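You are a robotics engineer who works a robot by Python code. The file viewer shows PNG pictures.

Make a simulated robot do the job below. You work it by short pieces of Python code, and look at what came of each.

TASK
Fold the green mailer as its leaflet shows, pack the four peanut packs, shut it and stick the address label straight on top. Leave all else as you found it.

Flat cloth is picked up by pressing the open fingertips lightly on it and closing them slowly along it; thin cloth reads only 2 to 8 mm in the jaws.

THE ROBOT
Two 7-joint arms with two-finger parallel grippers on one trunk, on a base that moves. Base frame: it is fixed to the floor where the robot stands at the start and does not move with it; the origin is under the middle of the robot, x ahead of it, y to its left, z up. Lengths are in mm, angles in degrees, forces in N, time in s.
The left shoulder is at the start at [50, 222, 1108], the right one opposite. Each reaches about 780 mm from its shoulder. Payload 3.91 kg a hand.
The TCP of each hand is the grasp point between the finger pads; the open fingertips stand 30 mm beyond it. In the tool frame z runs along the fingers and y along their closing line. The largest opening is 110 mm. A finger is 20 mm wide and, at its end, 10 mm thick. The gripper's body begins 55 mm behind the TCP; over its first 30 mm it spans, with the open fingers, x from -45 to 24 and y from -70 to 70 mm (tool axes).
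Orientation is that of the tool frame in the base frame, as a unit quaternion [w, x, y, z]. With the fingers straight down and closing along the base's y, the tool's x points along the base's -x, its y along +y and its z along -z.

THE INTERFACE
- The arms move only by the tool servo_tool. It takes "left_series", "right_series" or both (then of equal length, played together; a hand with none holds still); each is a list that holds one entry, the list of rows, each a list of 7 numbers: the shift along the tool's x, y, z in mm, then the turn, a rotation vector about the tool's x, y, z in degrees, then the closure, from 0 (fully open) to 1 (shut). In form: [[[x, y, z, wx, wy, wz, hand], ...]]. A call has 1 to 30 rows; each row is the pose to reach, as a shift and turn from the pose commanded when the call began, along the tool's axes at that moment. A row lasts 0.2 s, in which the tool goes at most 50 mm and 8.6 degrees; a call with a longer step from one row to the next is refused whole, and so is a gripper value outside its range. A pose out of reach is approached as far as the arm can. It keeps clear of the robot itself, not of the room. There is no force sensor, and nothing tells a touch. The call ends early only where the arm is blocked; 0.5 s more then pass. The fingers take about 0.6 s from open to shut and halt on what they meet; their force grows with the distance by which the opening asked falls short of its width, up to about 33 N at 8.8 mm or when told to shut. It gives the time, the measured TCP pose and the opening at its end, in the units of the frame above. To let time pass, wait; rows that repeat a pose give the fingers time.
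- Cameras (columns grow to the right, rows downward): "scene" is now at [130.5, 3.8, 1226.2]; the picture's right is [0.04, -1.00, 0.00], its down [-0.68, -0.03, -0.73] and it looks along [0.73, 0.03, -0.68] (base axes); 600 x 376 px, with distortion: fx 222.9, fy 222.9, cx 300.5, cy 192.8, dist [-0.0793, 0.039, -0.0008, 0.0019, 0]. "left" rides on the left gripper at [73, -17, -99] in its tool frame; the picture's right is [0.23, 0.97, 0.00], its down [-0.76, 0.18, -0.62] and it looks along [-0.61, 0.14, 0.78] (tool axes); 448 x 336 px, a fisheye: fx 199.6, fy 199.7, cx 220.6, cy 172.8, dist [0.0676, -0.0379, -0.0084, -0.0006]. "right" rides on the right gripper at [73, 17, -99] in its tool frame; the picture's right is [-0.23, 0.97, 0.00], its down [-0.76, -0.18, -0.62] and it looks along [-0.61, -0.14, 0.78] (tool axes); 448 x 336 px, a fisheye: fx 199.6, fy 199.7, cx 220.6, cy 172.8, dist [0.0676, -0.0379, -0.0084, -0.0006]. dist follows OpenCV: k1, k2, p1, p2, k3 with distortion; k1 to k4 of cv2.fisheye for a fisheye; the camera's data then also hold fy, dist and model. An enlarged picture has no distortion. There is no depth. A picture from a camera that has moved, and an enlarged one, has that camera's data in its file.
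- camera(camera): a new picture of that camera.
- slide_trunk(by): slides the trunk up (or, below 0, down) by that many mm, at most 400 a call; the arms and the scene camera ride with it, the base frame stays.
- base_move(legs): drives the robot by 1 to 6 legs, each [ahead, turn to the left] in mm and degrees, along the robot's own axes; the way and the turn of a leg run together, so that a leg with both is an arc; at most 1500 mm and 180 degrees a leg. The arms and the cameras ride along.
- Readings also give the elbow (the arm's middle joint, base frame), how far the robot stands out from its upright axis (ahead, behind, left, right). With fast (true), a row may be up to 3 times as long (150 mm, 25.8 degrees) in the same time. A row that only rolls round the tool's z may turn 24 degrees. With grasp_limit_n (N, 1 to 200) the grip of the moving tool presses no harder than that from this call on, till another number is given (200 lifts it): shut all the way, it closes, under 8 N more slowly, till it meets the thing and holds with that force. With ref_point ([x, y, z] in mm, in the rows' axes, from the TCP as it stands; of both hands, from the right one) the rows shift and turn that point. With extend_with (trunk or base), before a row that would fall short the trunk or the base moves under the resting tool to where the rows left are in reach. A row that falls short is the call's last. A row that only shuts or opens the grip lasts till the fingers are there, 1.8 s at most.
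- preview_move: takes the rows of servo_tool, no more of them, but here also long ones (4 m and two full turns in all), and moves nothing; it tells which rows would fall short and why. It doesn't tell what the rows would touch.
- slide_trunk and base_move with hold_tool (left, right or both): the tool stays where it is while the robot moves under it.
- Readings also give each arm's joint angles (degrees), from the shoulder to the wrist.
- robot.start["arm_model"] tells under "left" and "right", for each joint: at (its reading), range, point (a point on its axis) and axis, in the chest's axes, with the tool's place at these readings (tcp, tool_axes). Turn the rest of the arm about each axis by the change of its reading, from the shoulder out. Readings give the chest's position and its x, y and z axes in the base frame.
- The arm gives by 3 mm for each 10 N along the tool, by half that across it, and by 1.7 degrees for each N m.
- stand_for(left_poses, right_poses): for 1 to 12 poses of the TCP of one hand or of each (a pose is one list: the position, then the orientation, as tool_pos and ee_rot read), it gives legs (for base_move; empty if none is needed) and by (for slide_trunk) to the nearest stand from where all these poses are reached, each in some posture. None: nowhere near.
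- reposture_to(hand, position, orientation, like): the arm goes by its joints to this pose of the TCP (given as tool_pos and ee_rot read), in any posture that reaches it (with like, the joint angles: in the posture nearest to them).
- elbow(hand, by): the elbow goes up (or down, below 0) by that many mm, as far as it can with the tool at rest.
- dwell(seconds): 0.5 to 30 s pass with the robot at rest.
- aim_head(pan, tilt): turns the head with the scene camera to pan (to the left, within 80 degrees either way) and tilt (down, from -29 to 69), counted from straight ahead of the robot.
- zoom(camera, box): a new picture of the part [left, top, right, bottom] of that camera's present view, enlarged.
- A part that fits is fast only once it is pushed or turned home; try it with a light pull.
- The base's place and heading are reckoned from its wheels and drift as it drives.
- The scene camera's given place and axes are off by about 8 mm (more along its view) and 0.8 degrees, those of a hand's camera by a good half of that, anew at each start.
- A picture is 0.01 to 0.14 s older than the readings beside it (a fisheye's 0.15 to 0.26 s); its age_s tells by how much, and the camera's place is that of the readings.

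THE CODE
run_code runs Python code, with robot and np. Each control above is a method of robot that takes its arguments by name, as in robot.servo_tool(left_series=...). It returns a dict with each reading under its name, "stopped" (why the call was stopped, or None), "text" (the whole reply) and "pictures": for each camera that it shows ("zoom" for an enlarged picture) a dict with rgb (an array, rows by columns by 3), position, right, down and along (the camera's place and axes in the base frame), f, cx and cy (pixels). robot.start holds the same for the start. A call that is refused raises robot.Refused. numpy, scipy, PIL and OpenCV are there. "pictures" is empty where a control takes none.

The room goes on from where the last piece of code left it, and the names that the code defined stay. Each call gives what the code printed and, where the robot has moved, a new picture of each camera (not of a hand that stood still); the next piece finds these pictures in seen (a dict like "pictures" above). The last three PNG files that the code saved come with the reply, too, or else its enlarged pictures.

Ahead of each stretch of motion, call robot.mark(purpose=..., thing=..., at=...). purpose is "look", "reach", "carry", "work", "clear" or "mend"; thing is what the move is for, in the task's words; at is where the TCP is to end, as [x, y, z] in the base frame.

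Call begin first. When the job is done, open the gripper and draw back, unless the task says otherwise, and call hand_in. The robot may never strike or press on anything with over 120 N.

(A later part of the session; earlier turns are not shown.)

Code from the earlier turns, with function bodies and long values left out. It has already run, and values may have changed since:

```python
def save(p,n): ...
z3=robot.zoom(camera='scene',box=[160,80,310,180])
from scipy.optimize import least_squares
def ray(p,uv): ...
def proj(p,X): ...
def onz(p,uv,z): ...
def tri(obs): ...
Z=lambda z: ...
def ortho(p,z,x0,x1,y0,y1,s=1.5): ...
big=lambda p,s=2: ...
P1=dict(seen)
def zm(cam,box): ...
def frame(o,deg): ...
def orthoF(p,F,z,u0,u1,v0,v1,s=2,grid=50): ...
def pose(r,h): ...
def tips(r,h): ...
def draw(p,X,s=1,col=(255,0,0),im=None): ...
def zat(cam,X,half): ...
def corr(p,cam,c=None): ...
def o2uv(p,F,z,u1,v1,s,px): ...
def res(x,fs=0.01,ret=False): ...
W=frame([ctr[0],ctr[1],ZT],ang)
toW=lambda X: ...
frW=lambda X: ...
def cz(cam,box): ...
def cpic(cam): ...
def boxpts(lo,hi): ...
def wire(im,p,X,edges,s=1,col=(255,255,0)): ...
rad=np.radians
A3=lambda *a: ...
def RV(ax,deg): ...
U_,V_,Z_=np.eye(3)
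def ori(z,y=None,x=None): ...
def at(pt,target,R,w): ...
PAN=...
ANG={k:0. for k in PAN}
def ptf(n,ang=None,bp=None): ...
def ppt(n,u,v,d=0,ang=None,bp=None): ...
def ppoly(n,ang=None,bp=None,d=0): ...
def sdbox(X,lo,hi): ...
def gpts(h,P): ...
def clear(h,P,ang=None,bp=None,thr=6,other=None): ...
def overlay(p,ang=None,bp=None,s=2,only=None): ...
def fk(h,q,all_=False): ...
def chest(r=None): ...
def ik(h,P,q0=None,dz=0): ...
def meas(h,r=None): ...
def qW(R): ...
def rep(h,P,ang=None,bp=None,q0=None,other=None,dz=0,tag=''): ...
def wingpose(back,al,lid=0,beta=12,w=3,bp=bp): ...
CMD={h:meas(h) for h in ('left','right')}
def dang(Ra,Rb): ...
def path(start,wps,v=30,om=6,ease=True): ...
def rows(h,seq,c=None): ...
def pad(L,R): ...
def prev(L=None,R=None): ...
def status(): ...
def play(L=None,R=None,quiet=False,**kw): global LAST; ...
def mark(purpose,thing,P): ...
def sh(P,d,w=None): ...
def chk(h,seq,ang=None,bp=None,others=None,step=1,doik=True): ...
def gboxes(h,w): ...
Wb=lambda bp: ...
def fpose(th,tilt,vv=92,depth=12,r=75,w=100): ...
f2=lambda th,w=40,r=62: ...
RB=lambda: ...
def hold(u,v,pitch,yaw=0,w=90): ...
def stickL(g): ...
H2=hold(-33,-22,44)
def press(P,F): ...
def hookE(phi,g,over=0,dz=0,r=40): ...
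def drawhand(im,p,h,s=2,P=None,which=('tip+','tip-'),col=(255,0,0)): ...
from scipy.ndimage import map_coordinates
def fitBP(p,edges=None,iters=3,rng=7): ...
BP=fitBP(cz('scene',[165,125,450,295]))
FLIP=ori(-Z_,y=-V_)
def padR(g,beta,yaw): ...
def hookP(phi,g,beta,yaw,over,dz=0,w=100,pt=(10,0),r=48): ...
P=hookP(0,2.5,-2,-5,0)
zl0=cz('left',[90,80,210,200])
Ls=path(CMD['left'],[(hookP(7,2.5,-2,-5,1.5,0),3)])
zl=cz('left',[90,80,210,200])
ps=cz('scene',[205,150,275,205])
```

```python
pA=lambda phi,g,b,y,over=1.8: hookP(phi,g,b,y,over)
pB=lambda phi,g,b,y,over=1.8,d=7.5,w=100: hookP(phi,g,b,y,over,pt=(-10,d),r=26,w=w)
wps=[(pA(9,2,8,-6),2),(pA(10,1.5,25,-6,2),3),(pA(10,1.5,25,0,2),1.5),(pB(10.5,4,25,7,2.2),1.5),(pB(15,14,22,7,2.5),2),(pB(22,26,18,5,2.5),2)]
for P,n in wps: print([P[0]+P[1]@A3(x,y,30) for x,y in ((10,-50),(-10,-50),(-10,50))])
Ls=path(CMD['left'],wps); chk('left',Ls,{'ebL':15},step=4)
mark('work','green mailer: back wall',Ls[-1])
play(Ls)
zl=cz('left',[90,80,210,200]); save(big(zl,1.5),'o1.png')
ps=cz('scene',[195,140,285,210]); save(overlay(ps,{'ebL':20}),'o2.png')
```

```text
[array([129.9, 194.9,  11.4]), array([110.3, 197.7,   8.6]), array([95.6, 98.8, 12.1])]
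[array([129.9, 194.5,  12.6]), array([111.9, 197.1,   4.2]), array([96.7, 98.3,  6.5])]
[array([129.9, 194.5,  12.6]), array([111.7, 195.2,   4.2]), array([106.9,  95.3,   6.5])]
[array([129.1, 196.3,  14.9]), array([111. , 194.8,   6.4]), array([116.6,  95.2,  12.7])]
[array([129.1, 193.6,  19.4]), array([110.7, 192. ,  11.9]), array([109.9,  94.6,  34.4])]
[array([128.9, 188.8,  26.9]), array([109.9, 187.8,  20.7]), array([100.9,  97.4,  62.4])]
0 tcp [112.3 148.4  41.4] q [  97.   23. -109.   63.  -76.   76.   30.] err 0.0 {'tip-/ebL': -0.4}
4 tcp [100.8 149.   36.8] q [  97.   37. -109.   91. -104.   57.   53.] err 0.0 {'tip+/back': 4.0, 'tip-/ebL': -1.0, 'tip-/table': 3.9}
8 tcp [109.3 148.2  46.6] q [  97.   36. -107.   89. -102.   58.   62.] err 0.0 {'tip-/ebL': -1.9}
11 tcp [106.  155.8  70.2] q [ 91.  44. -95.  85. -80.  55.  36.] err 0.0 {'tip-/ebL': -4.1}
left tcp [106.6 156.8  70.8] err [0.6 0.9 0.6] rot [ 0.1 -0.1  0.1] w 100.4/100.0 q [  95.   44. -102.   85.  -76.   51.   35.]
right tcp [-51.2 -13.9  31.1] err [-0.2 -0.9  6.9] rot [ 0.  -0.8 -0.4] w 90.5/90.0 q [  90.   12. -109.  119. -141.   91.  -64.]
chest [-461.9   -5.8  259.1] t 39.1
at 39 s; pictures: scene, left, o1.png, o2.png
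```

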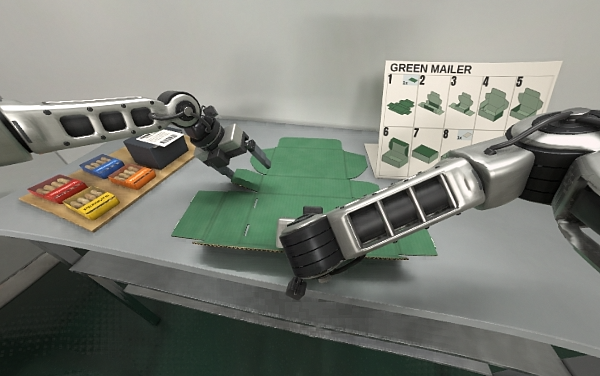

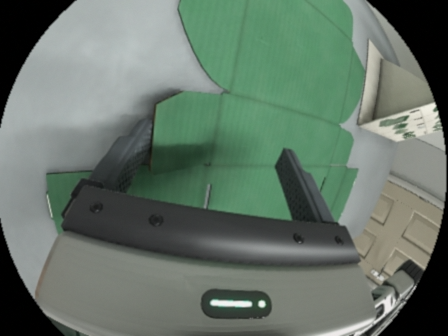

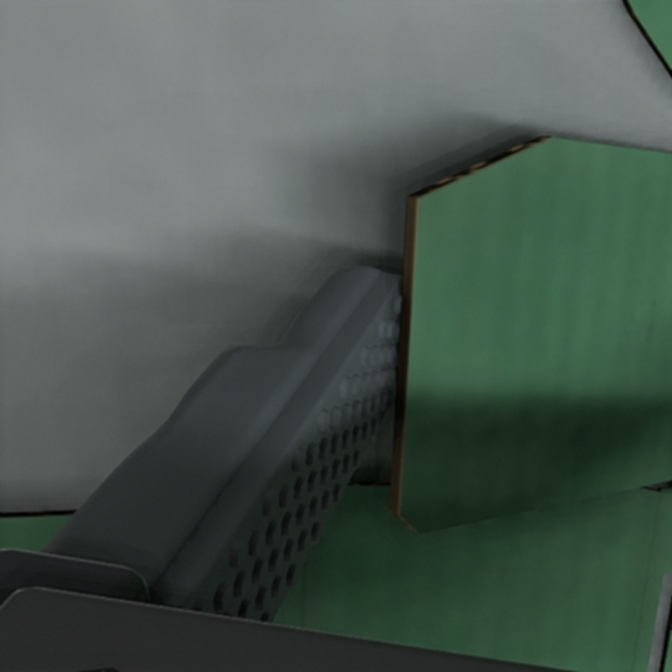

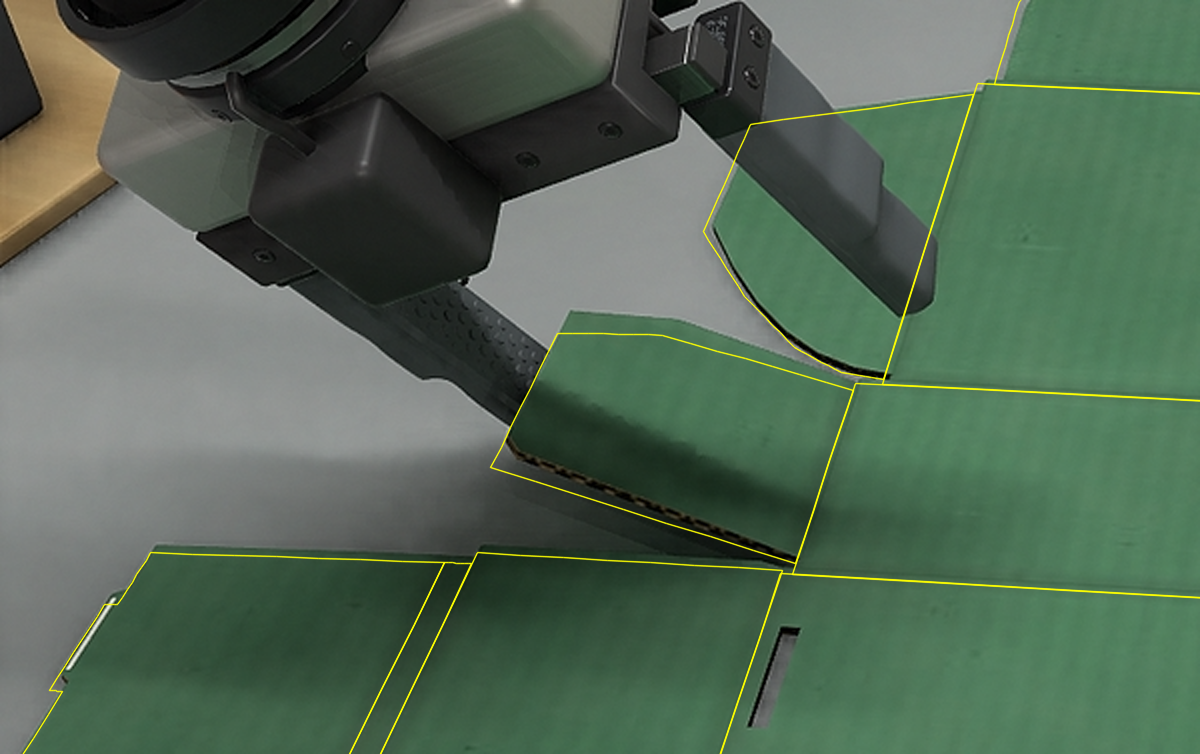

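```python
BP=fitBP(cz('scene',[165,125,450,295]),edges=[e for s,t in ((1,'L'),(-1,'R')) for e in [('i'+t,(-70,s*276.8),(-58,s*276.8)),('i'+t,(-22,s*276.8),(22,s*276.8)),('i'+t,(58,s*276.8),(70,s*276.8)),('i'+t,(75.7,s*210),(73.7,s*272)),('i'+t,(-75.7,s*210),(-73.7,s*272)),('w'+t,(224,s*177.3),(274,s*177.3))]])
def forkR(g,roll,yaw=0): return RB()@RV(Z_,yaw)@RV(U_,-g)@FLIP@RV(Z_,roll)
def fork(th,roll,w,g=60,v=115,r=55,yaw=0):
    x=-10 if th>roll else 0
    return at((x,-w/2,30),ppt('back',78.6+r+x,v,-1.5,{'back':th}),forkR(g,roll,yaw),w)
S1=at((0,-40,30),ppt('base',120,168,22.5),RB()@RV(V_,-6)@RV(U_,-56)@FLIP,80)
S2_=at((0,-35,30),ppt('base',123,140,22.5),forkR(60,12),70)
q=rep('left',S1,{'ebL':29}); q=rep('left',S2_,{'ebL':38,'back':14},q0=q)
for th,roll,w in ((31,30,60),(60,60,55),(90,90,50),(110,98,45),(130,104,42),(145,108,42),(145,100,50),(145,115,36),(152,112,42)):
    q=rep('left',fork(th,roll,w),{'back':th,'ebL':28*max(0,np.cos(rad(th)))},None,q,meas('right'),tag=str((th,roll,w)))
```

```text
fit [-3.   7.7 -2.4] n 92 rms 0.24
 tcp [118.9 173.2  73.7] q [ 77.  38. -80.  52. -43.  74.  -2.] err 0.0 {'tip-/ebL': -0.2, 'fin-/ebL': 4.2}
 tcp [118.9 151.6  68.6] q [ 75.  33. -78.  47. -41.  78. -12.] err 0.0 {'tip-/ebL': 2.6}
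(31, 30, 60) tcp [113.8 128.4  65.2] q [ 73.  33. -76.  51. -44.  75. -27.] err 0.0 {'tip-/back': -2.9, 'tip-/ebL': -3.3, 'fin-/ebL': -4.7, 'body/ebL': 3.8}
(60, 60, 55) tcp [ 86.2 138.2  75.3] q [ 70.  40. -71.  64. -47.  73. -51.] err 0.0 {'tip-/back': -1.9, 'tip-/ebL': -2.3, 'fin-/ebL': -2.4}
(90, 90, 50) tcp [ 58.  146.3  71.5] q [ 65.  45. -66.  73. -50.  71. -78.] err 0.0 {'tip-/back': -0.0, 'tip-/ebL': -0.0, 'fin-/ebL': -0.0, 'tip-/wL': 5.3, 'fin-/wL': 5.8, 'cam/wL': -8.8}
(110, 98, 45) tcp [ 43.7 143.5  65.2] q [ 62.  47. -65.  78. -51.  69. -85.] err 0.0 {'tip-/back': 0.1, 'tip-/ebL': 1.1, 'fin-/ebL': 4.8}
(130, 104, 42) tcp [ 30.8 145.1  55.9] q [ 60.  49. -64.  81. -52.  68. -91.] err 0.0 {'tip-/back': 0.1, 'tip-/ebL': 1.6}
(145, 108, 42) tcp [ 22.4 146.3  46.2] q [ 58.  50. -64.  83. -52.  66. -96.] err 0.0 {'tip-/back': 0.1, 'tip-/ebL': 1.8, 'fin+/wL': 2.2, 'body/wL': 4.6}
(145, 100, 50) tcp [ 19.  145.2  48.3] q [ 58.  51. -65.  84. -51.  66. -88.] err 0.0 {'tip-/back': 0.1, 'tip-/ebL': 1.8, 'fin+/wL': -2.1, 'body/wL': 0.0}
(145, 115, 36) tcp [ 24.9 146.9  44.8] q [  57.   50.  -63.   82.  -53.   67. -103.] err 0.0 {'tip-/back': 0.1, 'tip-/ebL': 1.8, 'fin+/wL': 4.9}
(152, 112, 42) tcp [ 19.2 147.2  40.2] q [  56.   50.  -63.   83.  -52.   66. -100.] err 0.0 {'tip+/base': 4.7, 'tip-/back': 0.1, 'tip-/ebL': 1.9, 'tip+/oL': 4.6, 'tip+/wL': 4.8, 'fin+/wL': 0.6}
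at 39 s; pictures: 111_zoom.png
```

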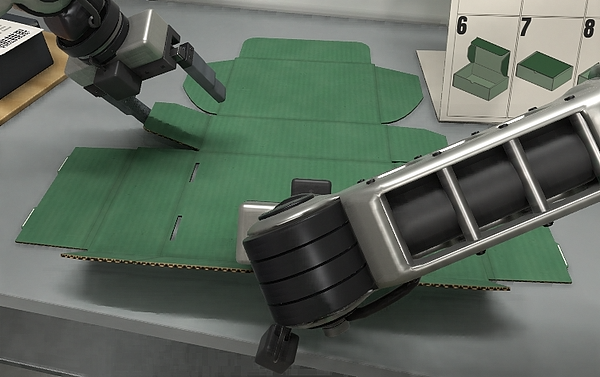

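```python
S0=pB(25,40,12,3,2.5,d=13,w=92)
wps=[(S0,2.5),(S1,3),(S2_,2.5),(fork(32,28,60,g=61),3),(fork(42,36,58,g=62),1.5)]
Ls=path(CMD['left'],wps); prev(Ls)
mark('work','green mailer: back wall',Ls[-1])
play(Ls)
ps=cz('scene',[180,70,420,230]); save(overlay(ps,{'back':42,'ebL':20}),'o2.png')
```

```text
PREVIEW every row is in reach
left tcp [105.6 132.4  70.6] err [-0.8  1.5  0.1] rot [ 0.  -0.4  0.3] w 57.8/58.0 q [ 73.  35. -76.  55. -41.  73. -33.]
right tcp [-51.  -14.1  31.1] err [ 0.  -1.1  6.9] rot [ 0.  -0.9 -0.4] w 90.5/90.0 q [  90.   12. -109.  119. -141.   92.  -64.]
chest [-461.8   -5.9  259.1] t 42.1
at 42 s; pictures: scene, left, o2.png
```

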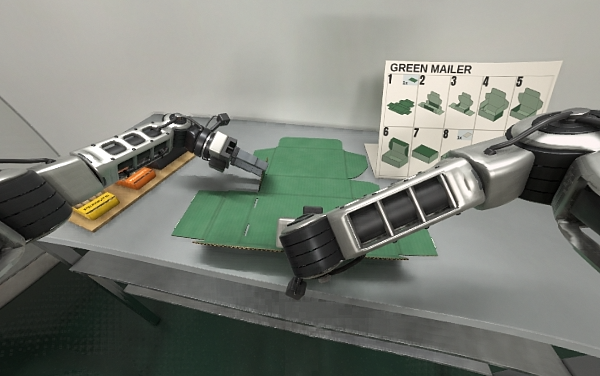

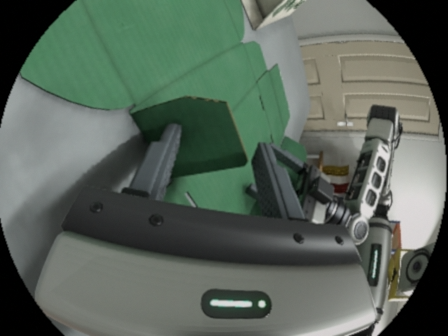

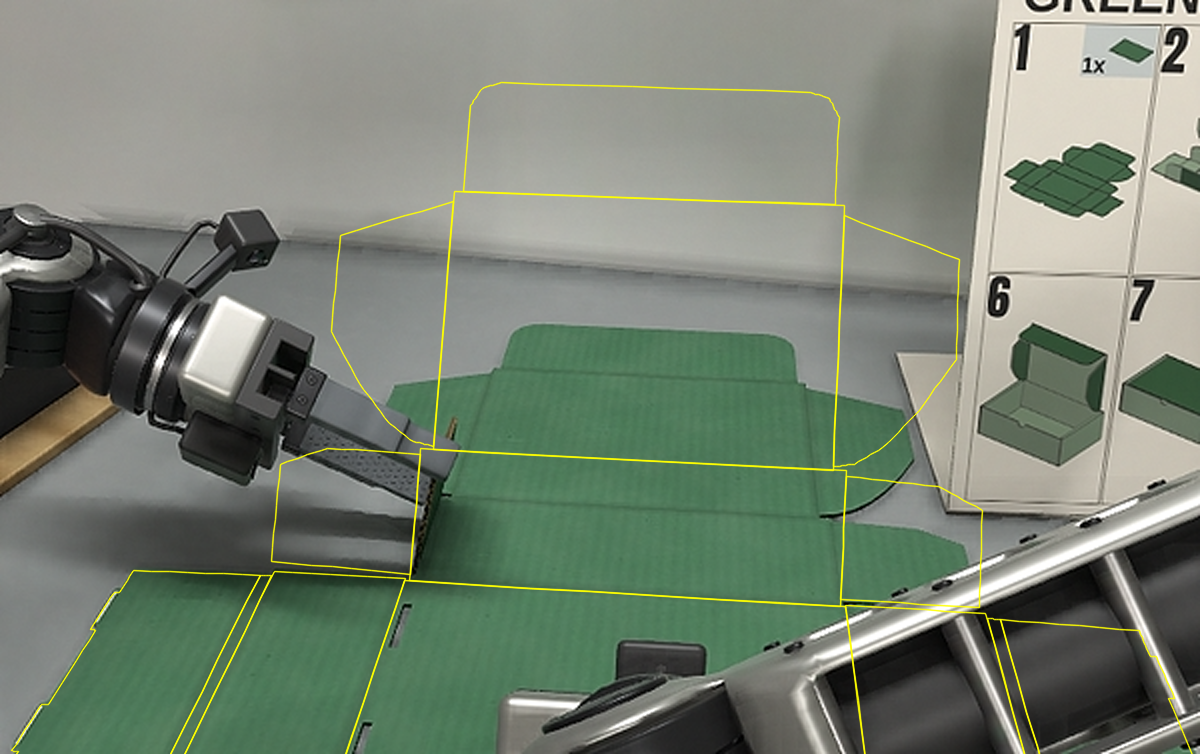

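```python
def cage(th,phi,s,w,p=0,r=45):
    a={'back':th,'ebL':phi}; R,t=ptf('ebL',a)
    Rt=R@ori(A3(-np.sin(rad(p)),-np.cos(rad(p)),0),y=Z_)
    return at((0,-w/2,30),R@A3(78.6+r,119.5+s,-2)+t,Rt,w)
C0=cage(0,48,45,70); C1=cage(0,46,15,30); C2=cage(0,45,15,6)
q=None
for P,a in ((C0,{'ebL':48}),(C1,{'ebL':46}),(C2,{'ebL':45}),(cage(15,40,12,6),{'back':15,'ebL':40}),(cage(35,30,6,6,3),{'back':35,'ebL':30}),(cage(45,24,2,7,12,48),{'back':45,'ebL':24}),(cage(60,16,-4,9,22,52),{'back':60,'ebL':16})):
    q=rep('left',P,a,None,q)
Ls=path(CMD['left'],[(C0,5),(C1,3),(C2,2),(C2,1)]); prev(Ls)
mark('mend','green mailer: back wall',Ls[-1])
play(Ls)
ps=cz('scene',[190,120,300,210]); save(overlay(ps,{'ebL':45}),'o2.png')
```

```text
tcp [126.6 147.5  79.3] q [ 86.  31. -90.  50. -50.  76.  10.] err 0.0 {'tip-/ebL': 0.5, 'fin-/ebL': 0.5}
 tcp [126.4 143.8  42.9] q [ 81.  30. -89.  48. -49.  73.   6.] err 0.0 {'tip-/ebL': 0.5, 'fin-/ebL': 0.5, 'tip-/table': 4.0}
 tcp [126.8 153.   34. ] q [ 80.  30. -89.  46. -48.  74.   4.] err 0.0 {'tip+/ebL': 2.5, 'tip-/ebL': 0.5, 'fin+/ebL': 2.5, 'fin-/ebL': 0.5, 'tip-/table': 3.6}
 tcp [118.1 153.8  40. ] q [ 75.  40. -84.  63. -49.  60.  -4.] err 0.0 {'tip+/ebL': 2.5, 'tip-/ebL': 0.5, 'fin+/ebL': 2.5, 'fin-/ebL': 0.5}
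 tcp [109.2 153.3  43.6] q [ 65.  44. -73.  68. -42.  55. -28.] err 0.0 {'tip+/back': 5.3, 'tip-/back': 4.3, 'tip+/ebL': 2.5, 'tip-/ebL': 0.5, 'fin+/ebL': 2.5, 'fin-/ebL': 0.5, 'body/iL': 5.8, 'body/table': 1.8}
 tcp [110.1 150.6  49.8] q [ 67.  40. -72.  59. -42.  66. -40.] err 0.0 {'tip+/back': 3.5, 'tip-/back': 0.5, 'tip+/ebL': 3.5, 'tip-/ebL': 0.5, 'fin+/ebL': 3.5, 'fin-/ebL': 0.5}
 tcp [105.3 145.   60.7] q [ 69.  37. -71.  55. -44.  73. -54.] err 0.0 {'tip+/back': 3.2, 'tip-/back': 0.5, 'tip+/ebL': 5.5, 'tip-/ebL': 0.5, 'fin+/ebL': 5.5, 'fin-/ebL': 0.5}
PREVIEW every row is in reach
left tcp [126.7 152.1  34.3] err [-0.1 -0.9  0.3] rot [ 0.  -0.2  0.1] w 5.9/6.0 q [ 81.  31. -91.  47. -46.  73.   3.]
right tcp [-49.3 -13.9  31.1] err [ 1.7 -0.9  6.9] rot [-0.  -0.9 -0.5] w 90.5/90.0 q [  90.   12. -109.  119. -141.   92.  -64.]
chest [-462.    -6.9  257.4] t 45.5
at 46 s; pictures: scene, left, o2.png
```

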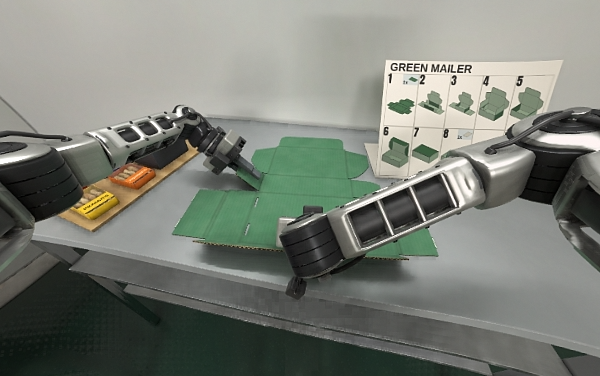

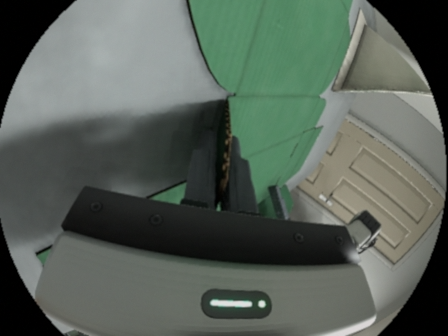

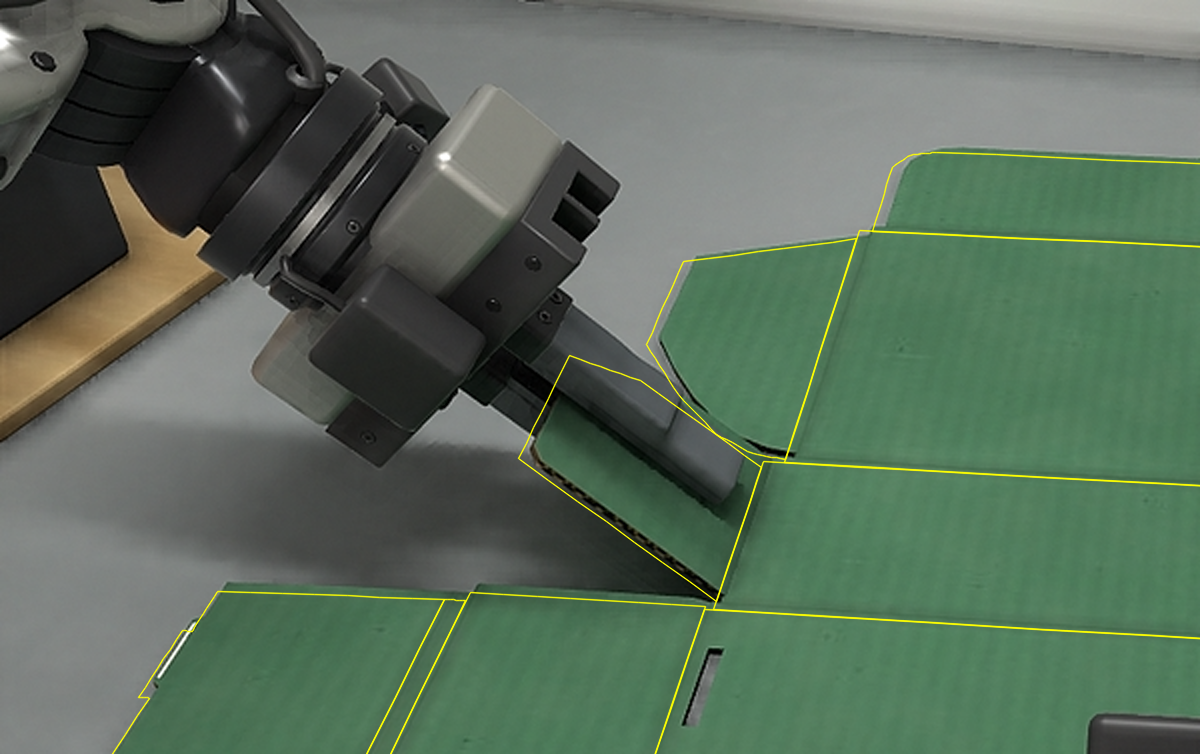

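```python
EDG=[e for s,t in ((1,'L'),(-1,'R')) for e in [('i'+t,(-70,s*276.8),(-58,s*276.8)),('i'+t,(-22,s*276.8),(22,s*276.8)),('i'+t,(58,s*276.8),(70,s*276.8)),('i'+t,(75.7,s*210),(73.7,s*272)),('i'+t,(-75.7,s*210),(-73.7,s*272)),('w'+t,(224,s*177.3),(274,s*177.3))]]
pp=cz('scene',[165,125,450,295]); BP=fitBP(pp,EDG)
p2=cz('scene',[330,50,420,190]); save(big(p2,2),'o1.png')
save(orthoF(cz('scene',[330,130,410,190]),W,3,120,380,-260,-100,3,grid=20),'o2.png')
print(ppt('wR',278,-177.3),ppt('wR',220,-177.3))
```

```text
fit [-2.1  6.3 -3. ] n 99 rms 0.24
[ 266.2 -185.3    1.5] [ 208.3 -182.2    1.5]
at 46 s; pictures: o1.png, o2.png
```

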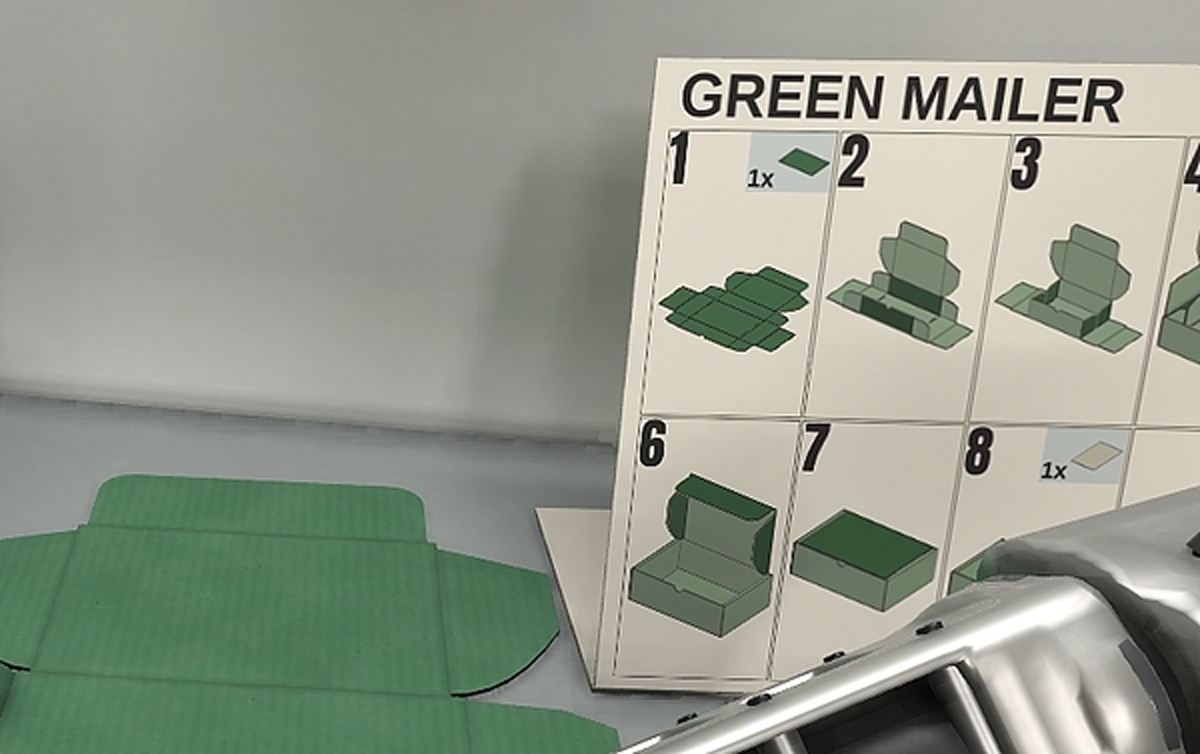

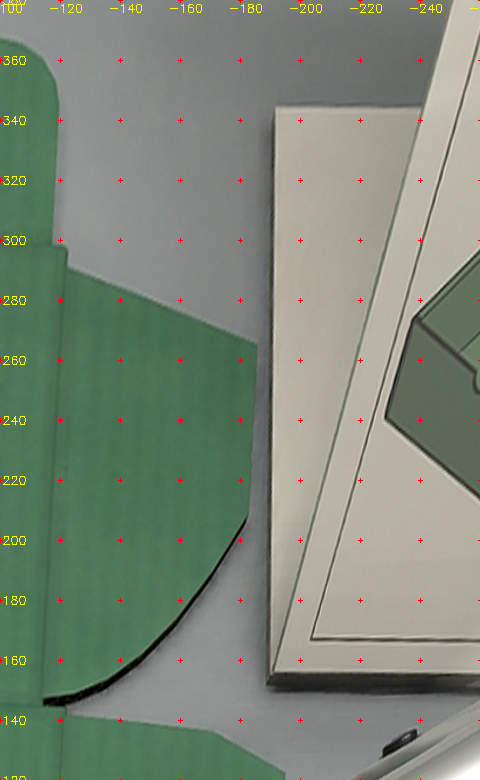

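```python
wps=[(cage(15,42,13,6),2.5),(cage(32,35,8,6,5),3),(cage(45,27,2,7,14,48),2.5),(cage(60,18,-5,10,23,52),2.5)]
Ls=path(CMD['left'],wps); chk('left',Ls,{'back':30,'ebL':35},step=20); print(min(min((boxpts(lo,hi)@P[1].T+P[0])[:,2]) for P in Ls for n,lo,hi in gboxes('left',P[2]))); prev(Ls)
mark('work','green mailer: back wall',Ls[-1])
play(Ls)
ps=cz('scene',[180,50,440,230]); save(overlay(ps,{'back':58,'ebL':18}),'o2.png')
```

```text
0 tcp [124.8 152.2  36.6] q [ 80.  34. -90.  53. -47.  68.   2.] err 0.0 {'tip+/back': 0.7, 'tip+/ebL': -4.4, 'fin+/ebL': -8.7, 'fin-/ebL': 3.8, 'tip-/table': 5.7}
10 tcp [107.  140.9  61.6] q [ 71.  37. -75.  56. -43.  71. -53.] err 0.0 {'tip-/ebL': 2.4, 'fin-/ebL': -5.2}
5.68976760833684
PREVIEW every row is in reach
left tcp [112.8 152.5  58.6] err [ 5.8 11.6 -3. ] rot [ 0.9 -0.5  2.8] w 14.4/10.0 q [ 70.  38. -74.  57. -45.  70. -51.]
right tcp [-49.7 -15.3  37. ] err [ 1.3 -2.3 12.8] rot [-0.2 -1.6 -1.9] w 90.7/90.0 q [  90.   12. -109.  120. -141.   93.  -63.]
chest [-461.    -4.7  258.1] t 48.3
at 48 s; pictures: scene, right, left, o2.png
```

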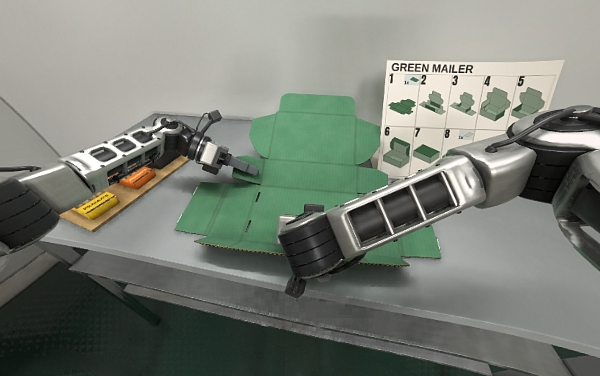

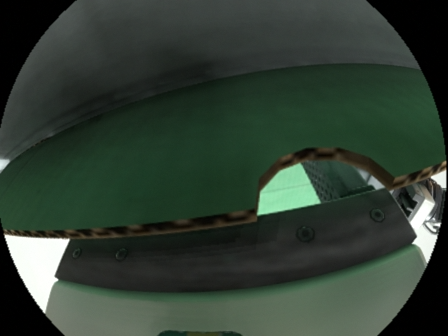

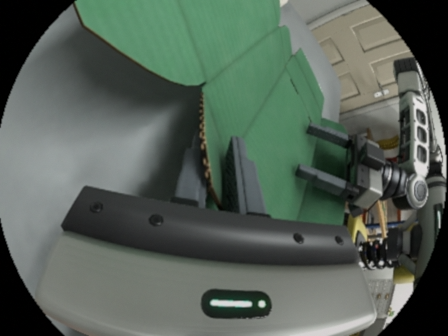

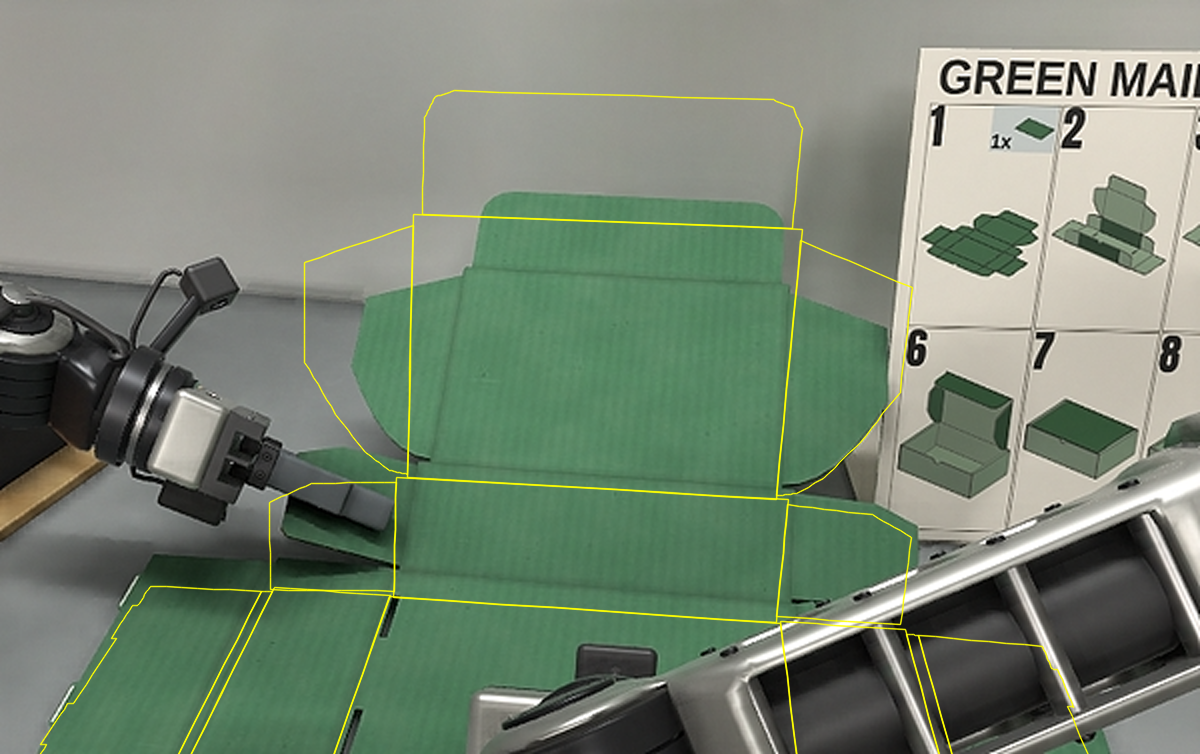

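```python
a=cz('scene',[340,100,410,195]); save(big(a,2),'o1.png')
b=cz('left',[130,0,400,230]); save(big(b,2),'o2.png')
c_=cz('scene',[170,140,290,255]); save(big(c_,2),'o3.png')
```

```text
at 48 s; pictures: o1.png, o2.png, o3.png
```

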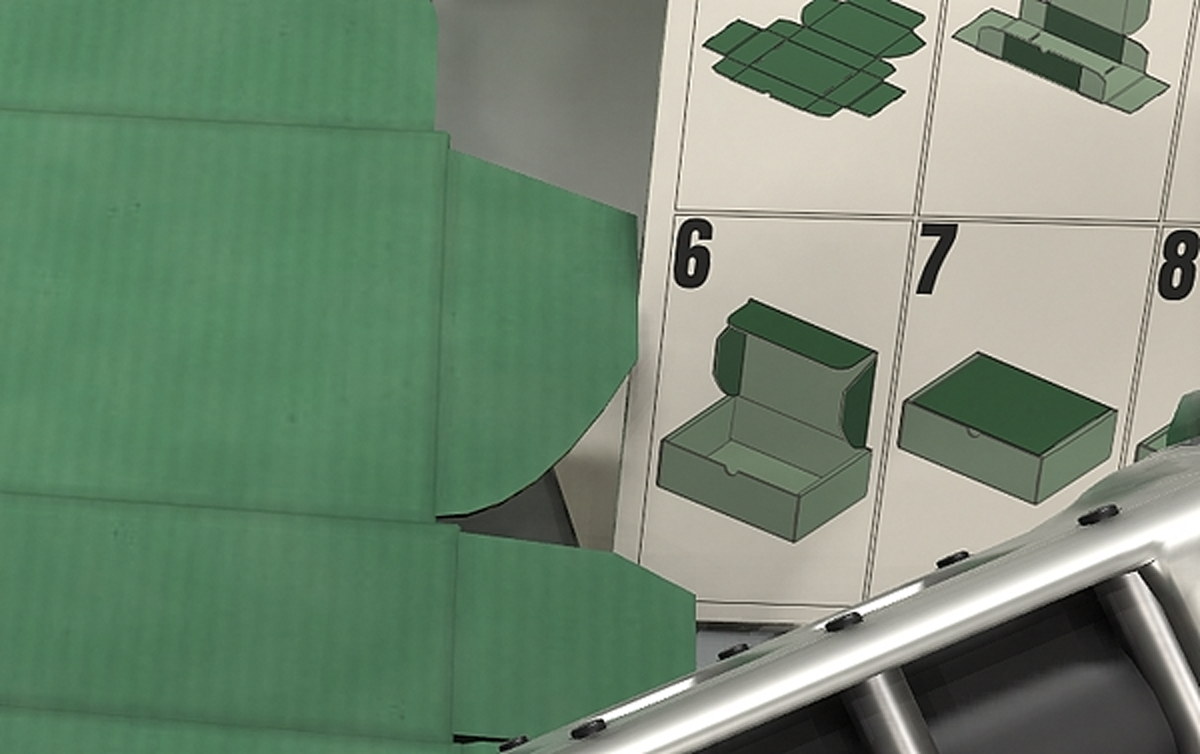

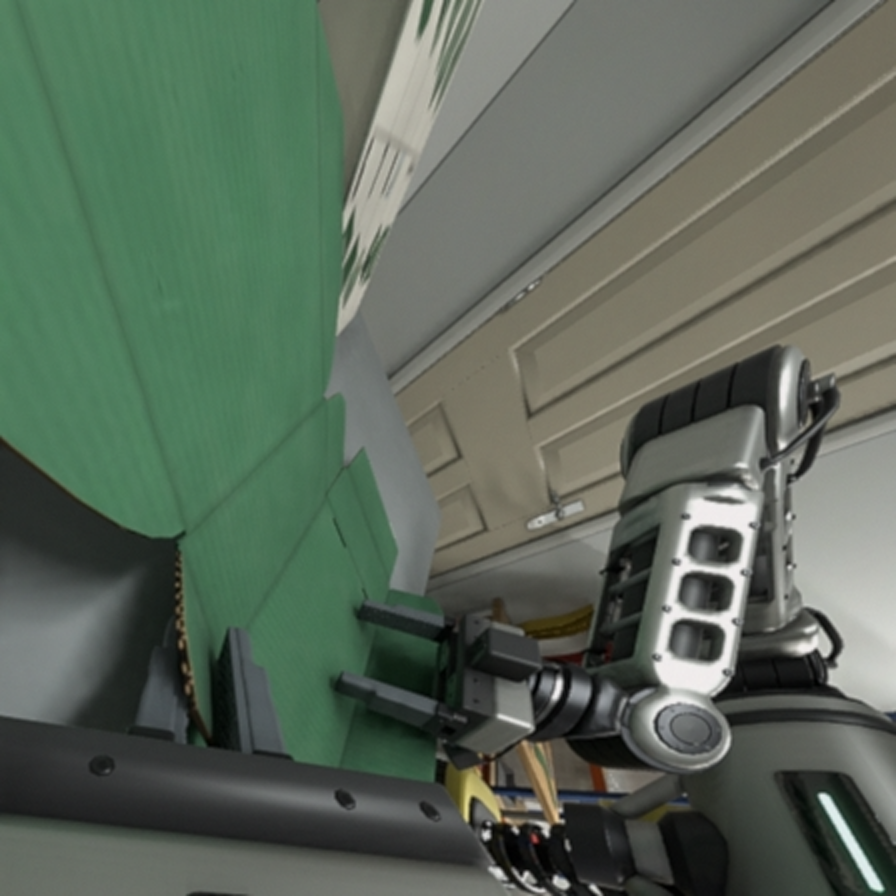

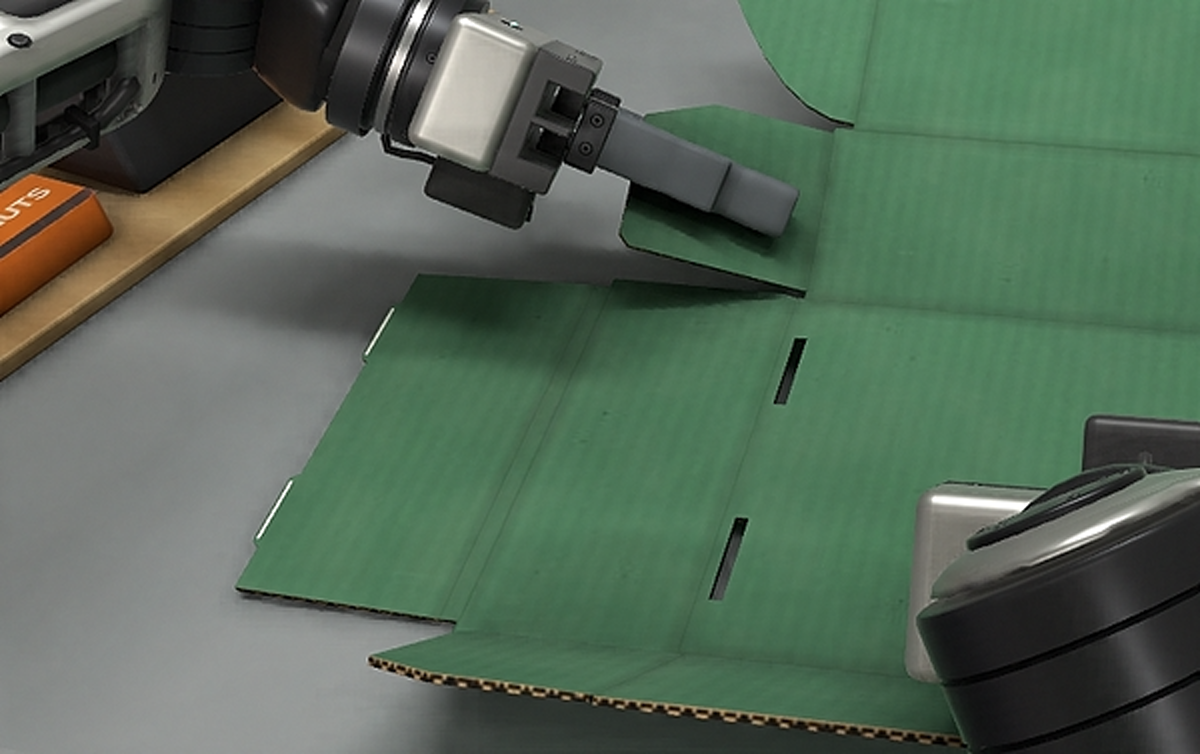

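```python
wps=[(sh(cage(46,27,12,10,14,48),(3,3,-2)),3),(sh(cage(32,35,13,8,5),(2,3,-1)),3)]
Ls=path(CMD['left'],wps)
mark('mend','green mailer: back wall',Ls[-1])
play(Ls)
pp=cz('scene',[165,125,450,295]); bp2=fitBP(pp,[e for e in EDG if e[0][0]=='i'])
ps=cz('scene',[165,70,450,280]); save(overlay(ps,{'back':30,'ebL':35},bp2,s=2.5),'o2.png')
```

```text
left tcp [113.2 156.9  47.1] err [ 0.4 -0.2 -0.9] rot [0.  0.  0.6] w 8.1/8.0 q [ 72.  45. -81.  68. -44.  55. -21.]
right tcp [-50.8 -13.7  33.5] err [ 0.3 -0.6  9.3] rot [-0.  -1.1 -0.5] w 90.7/90.0 q [  90.   12. -109.  120. -141.   92.  -64.]
chest [-461.2   -6.5  258.8] t 50.1
fit [-0.6  7.7 -3.6] n 77 rms 0.76
at 50 s; pictures: scene, right, left, o2.png
```

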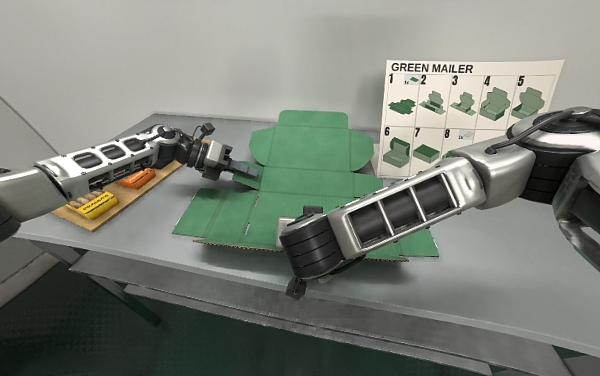

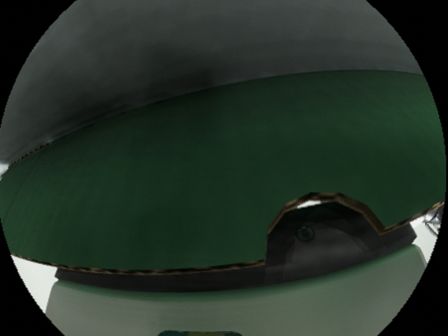

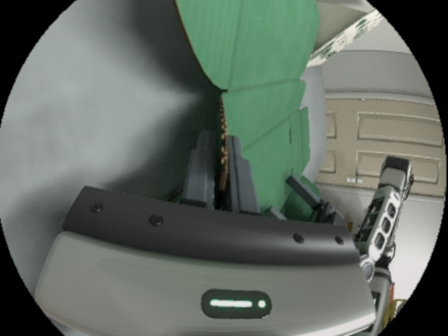

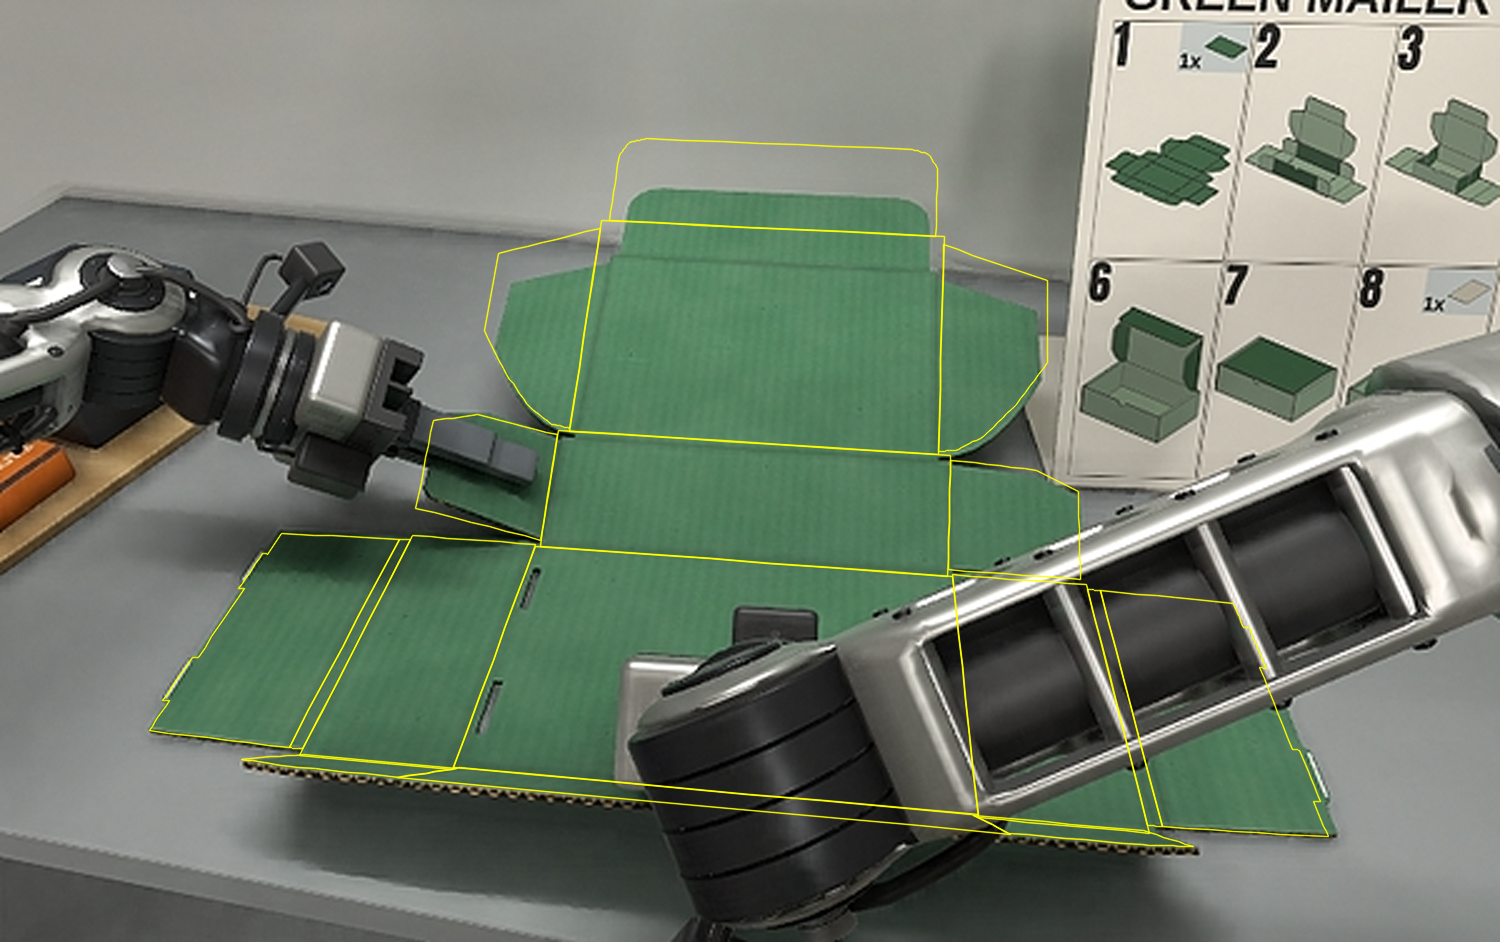

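```python
Q1=corr(P1['scene'],'scene'); Q0=corr(Z(z3),'scene')
save(np.hstack([orthoF(Q1,W,6,-150,450,200,700,1.5),orthoF(corr(P1['left'],'left'),W,6,-150,450,200,700,1.5)]),'o1.png')
save(big(P1['scene']['rgb'][110:240,0:230],5),'o2.png')
```

```text
at 50 s; pictures: o1.png, o2.png
```

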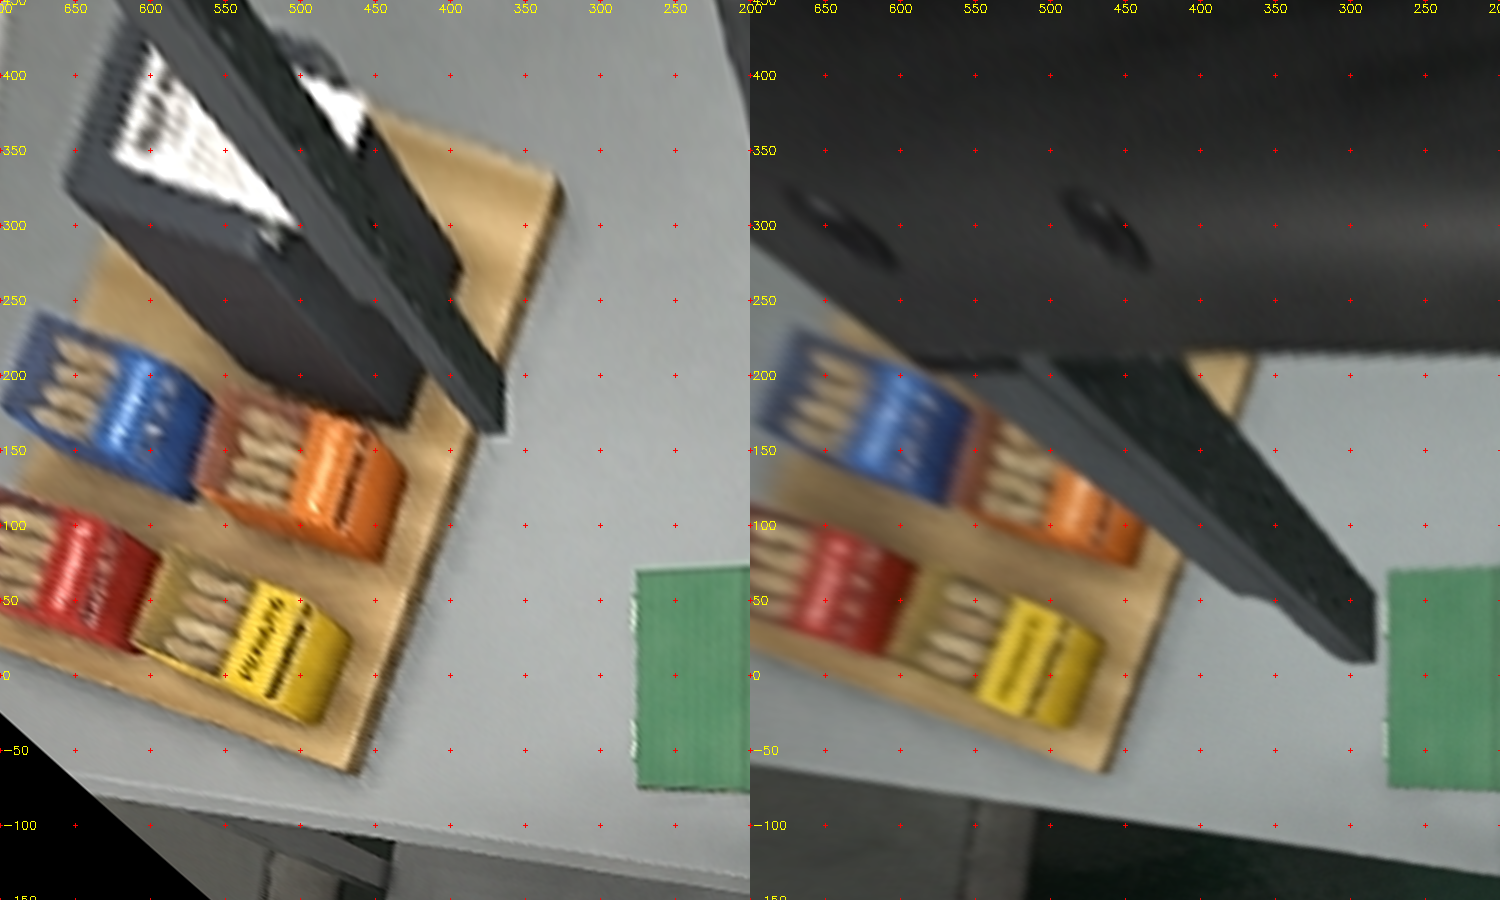

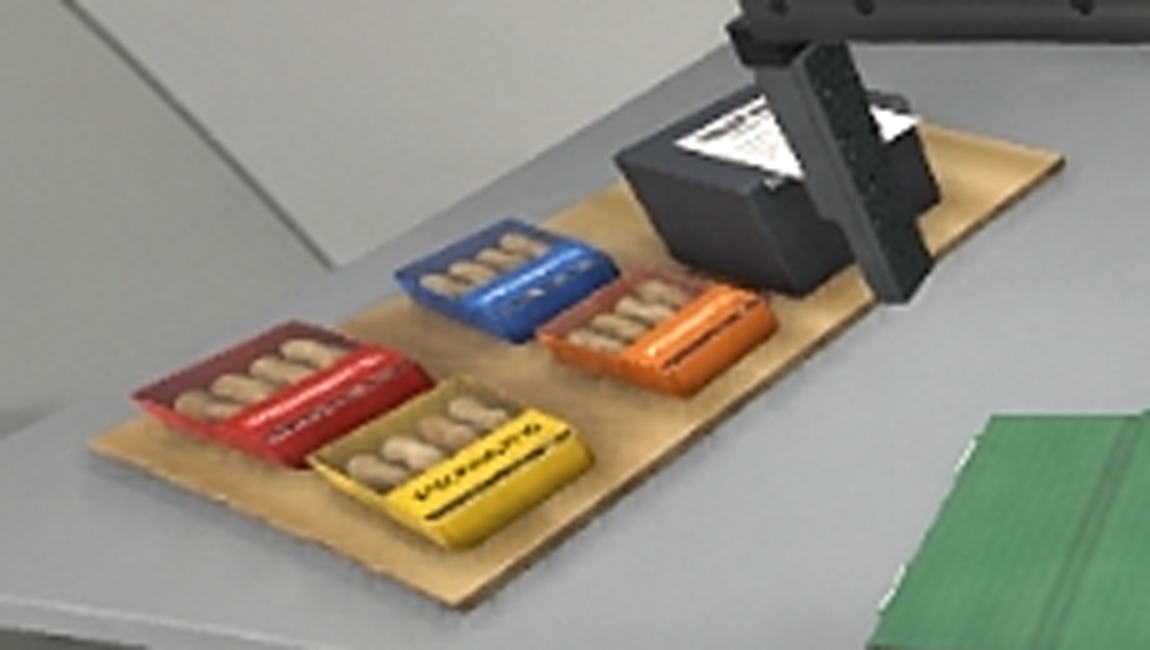

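```python
BP=A3(-1.5,7.5,-3.3)
def xf(P,bp0,bp1):
    R=RV(Z_,bp1[2]-bp0[2]); return (R@(P[0]-A3(bp0[0],bp0[1],0))+A3(bp1[0],bp1[1],0),R@P[1],P[2])
def rotabout(P,pt,axis_tool,deg,w=None):
    c=P[0]+P[1]@np.array(pt,float); R=P[1]@RV(axis_tool,deg); return at(pt,c,R,P[2] if w is None else w)
c=CMD['left']
La=rotabout(c,(0,0,28),(0,1,0),-25)
print(La[1][:,2], cage(32,35,13,8,30)[1][:,2], c[1][:,2])
BN=A3(-21,36,-0.5)
Lb=(La[0],La[1],0.)
H2m=sh(H2,(2,-0.5,0.8))
rep('left',La,{'back':30,'ebL':35}); rep('left',xf(Lb,BP,BN),{'back':30,'ebL':35},BN); rep('right',xf(H2m,BP,BN),None,BN)
prev(path(c,[La,xf(Lb,BP,BN)]),path(CMD['right'],[press(xf(H2m,BP,BN),32)]))
```

```text
[-0.2 -0.7 -0.7] [-0.2 -0.7 -0.7] [ 0.2 -0.8 -0.5]
 tcp [123.6 153.5  52.3] q [ 82.  20. -87.  25. -48.  92. -29.] err 0.0 {'tip+/ebL': 3.3, 'tip-/ebL': 1.0, 'fin+/ebL': 3.6, 'fin-/ebL': 0.8}
 tcp [ 96.8 188.   52.3] q [ 81.  34. -87.  47. -47.  85. -23.] err 0.0 {'tip+/ebL': -0.7, 'tip-/ebL': -2.8, 'fin+/ebL': -0.4, 'fin-/ebL': -3.2}
 tcp [-69.8  12.6  32.3] q [  90.    8. -108.  119. -140.   93.  -64.] err 0.0 {'tip+/base': 1.6, 'tip-/base': 0.8, 'tip+/table': 3.8, 'tip-/table': 3.8}
PREVIEW every row is in reach
at 50 s; pictures: scene
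```

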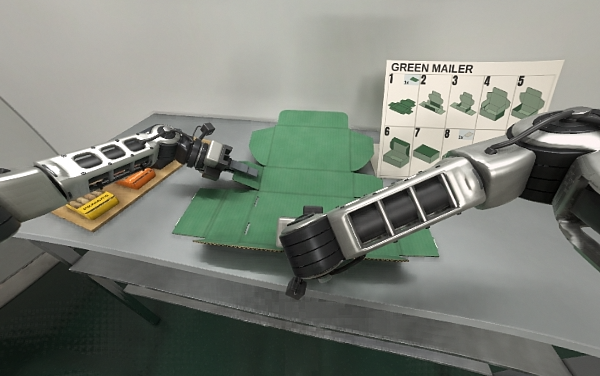

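```python
c=CMD['left']; Lb=(c[0],c[1],0.); H2m=sh(H2,(1,-0.5,0))
mark('mend','green mailer',xf(Lb,BP,BN))
play([Lb],quiet=True,grasp_limit_n=12)
Ls=path(Lb,[(Lb,2),(xf(Lb,BP,BN),6),(xf(Lb,BP,BN),2)])
Rs=path(CMD['right'],[(press(H2m,6),2),(press(xf(H2m,BP,BN),6),6),(press(xf(H2m,BP,BN),32),2)])
play(Ls,Rs)
BP=BN.copy(); EI=[e for e in EDG if e[0][0]=='i']
pp=cz('scene',[140,125,450,305]); BP=fitBP(pp,EI,rng=10)
ps=cz('scene',[140,70,450,290]); save(overlay(ps,{'back':29,'ebL':36,'lid':-9},s=2.5),'o2.png')
```

```text
left tcp [ 87.4 189.8  45.4] err [ 1.5 -1.2 -2.6] rot [0.1 0.1 0.6] w 5.1/0.0 q [ 70.  53. -80.  77. -44.  52. -20.]
right tcp [-69.9  12.5  32.7] err [-1.5 -0.1  8.5] rot [-0.1 -0.7 -0.4] w 90.3/90.0 q [  90.    8. -109.  119. -141.   93.  -64.]
chest [-461.3   -6.7  258.9] t 53.5
fit [-20.3  34.6  -1.1] n 73 rms 0.75
at 54 s; pictures: scene, right, left, o2.png
```

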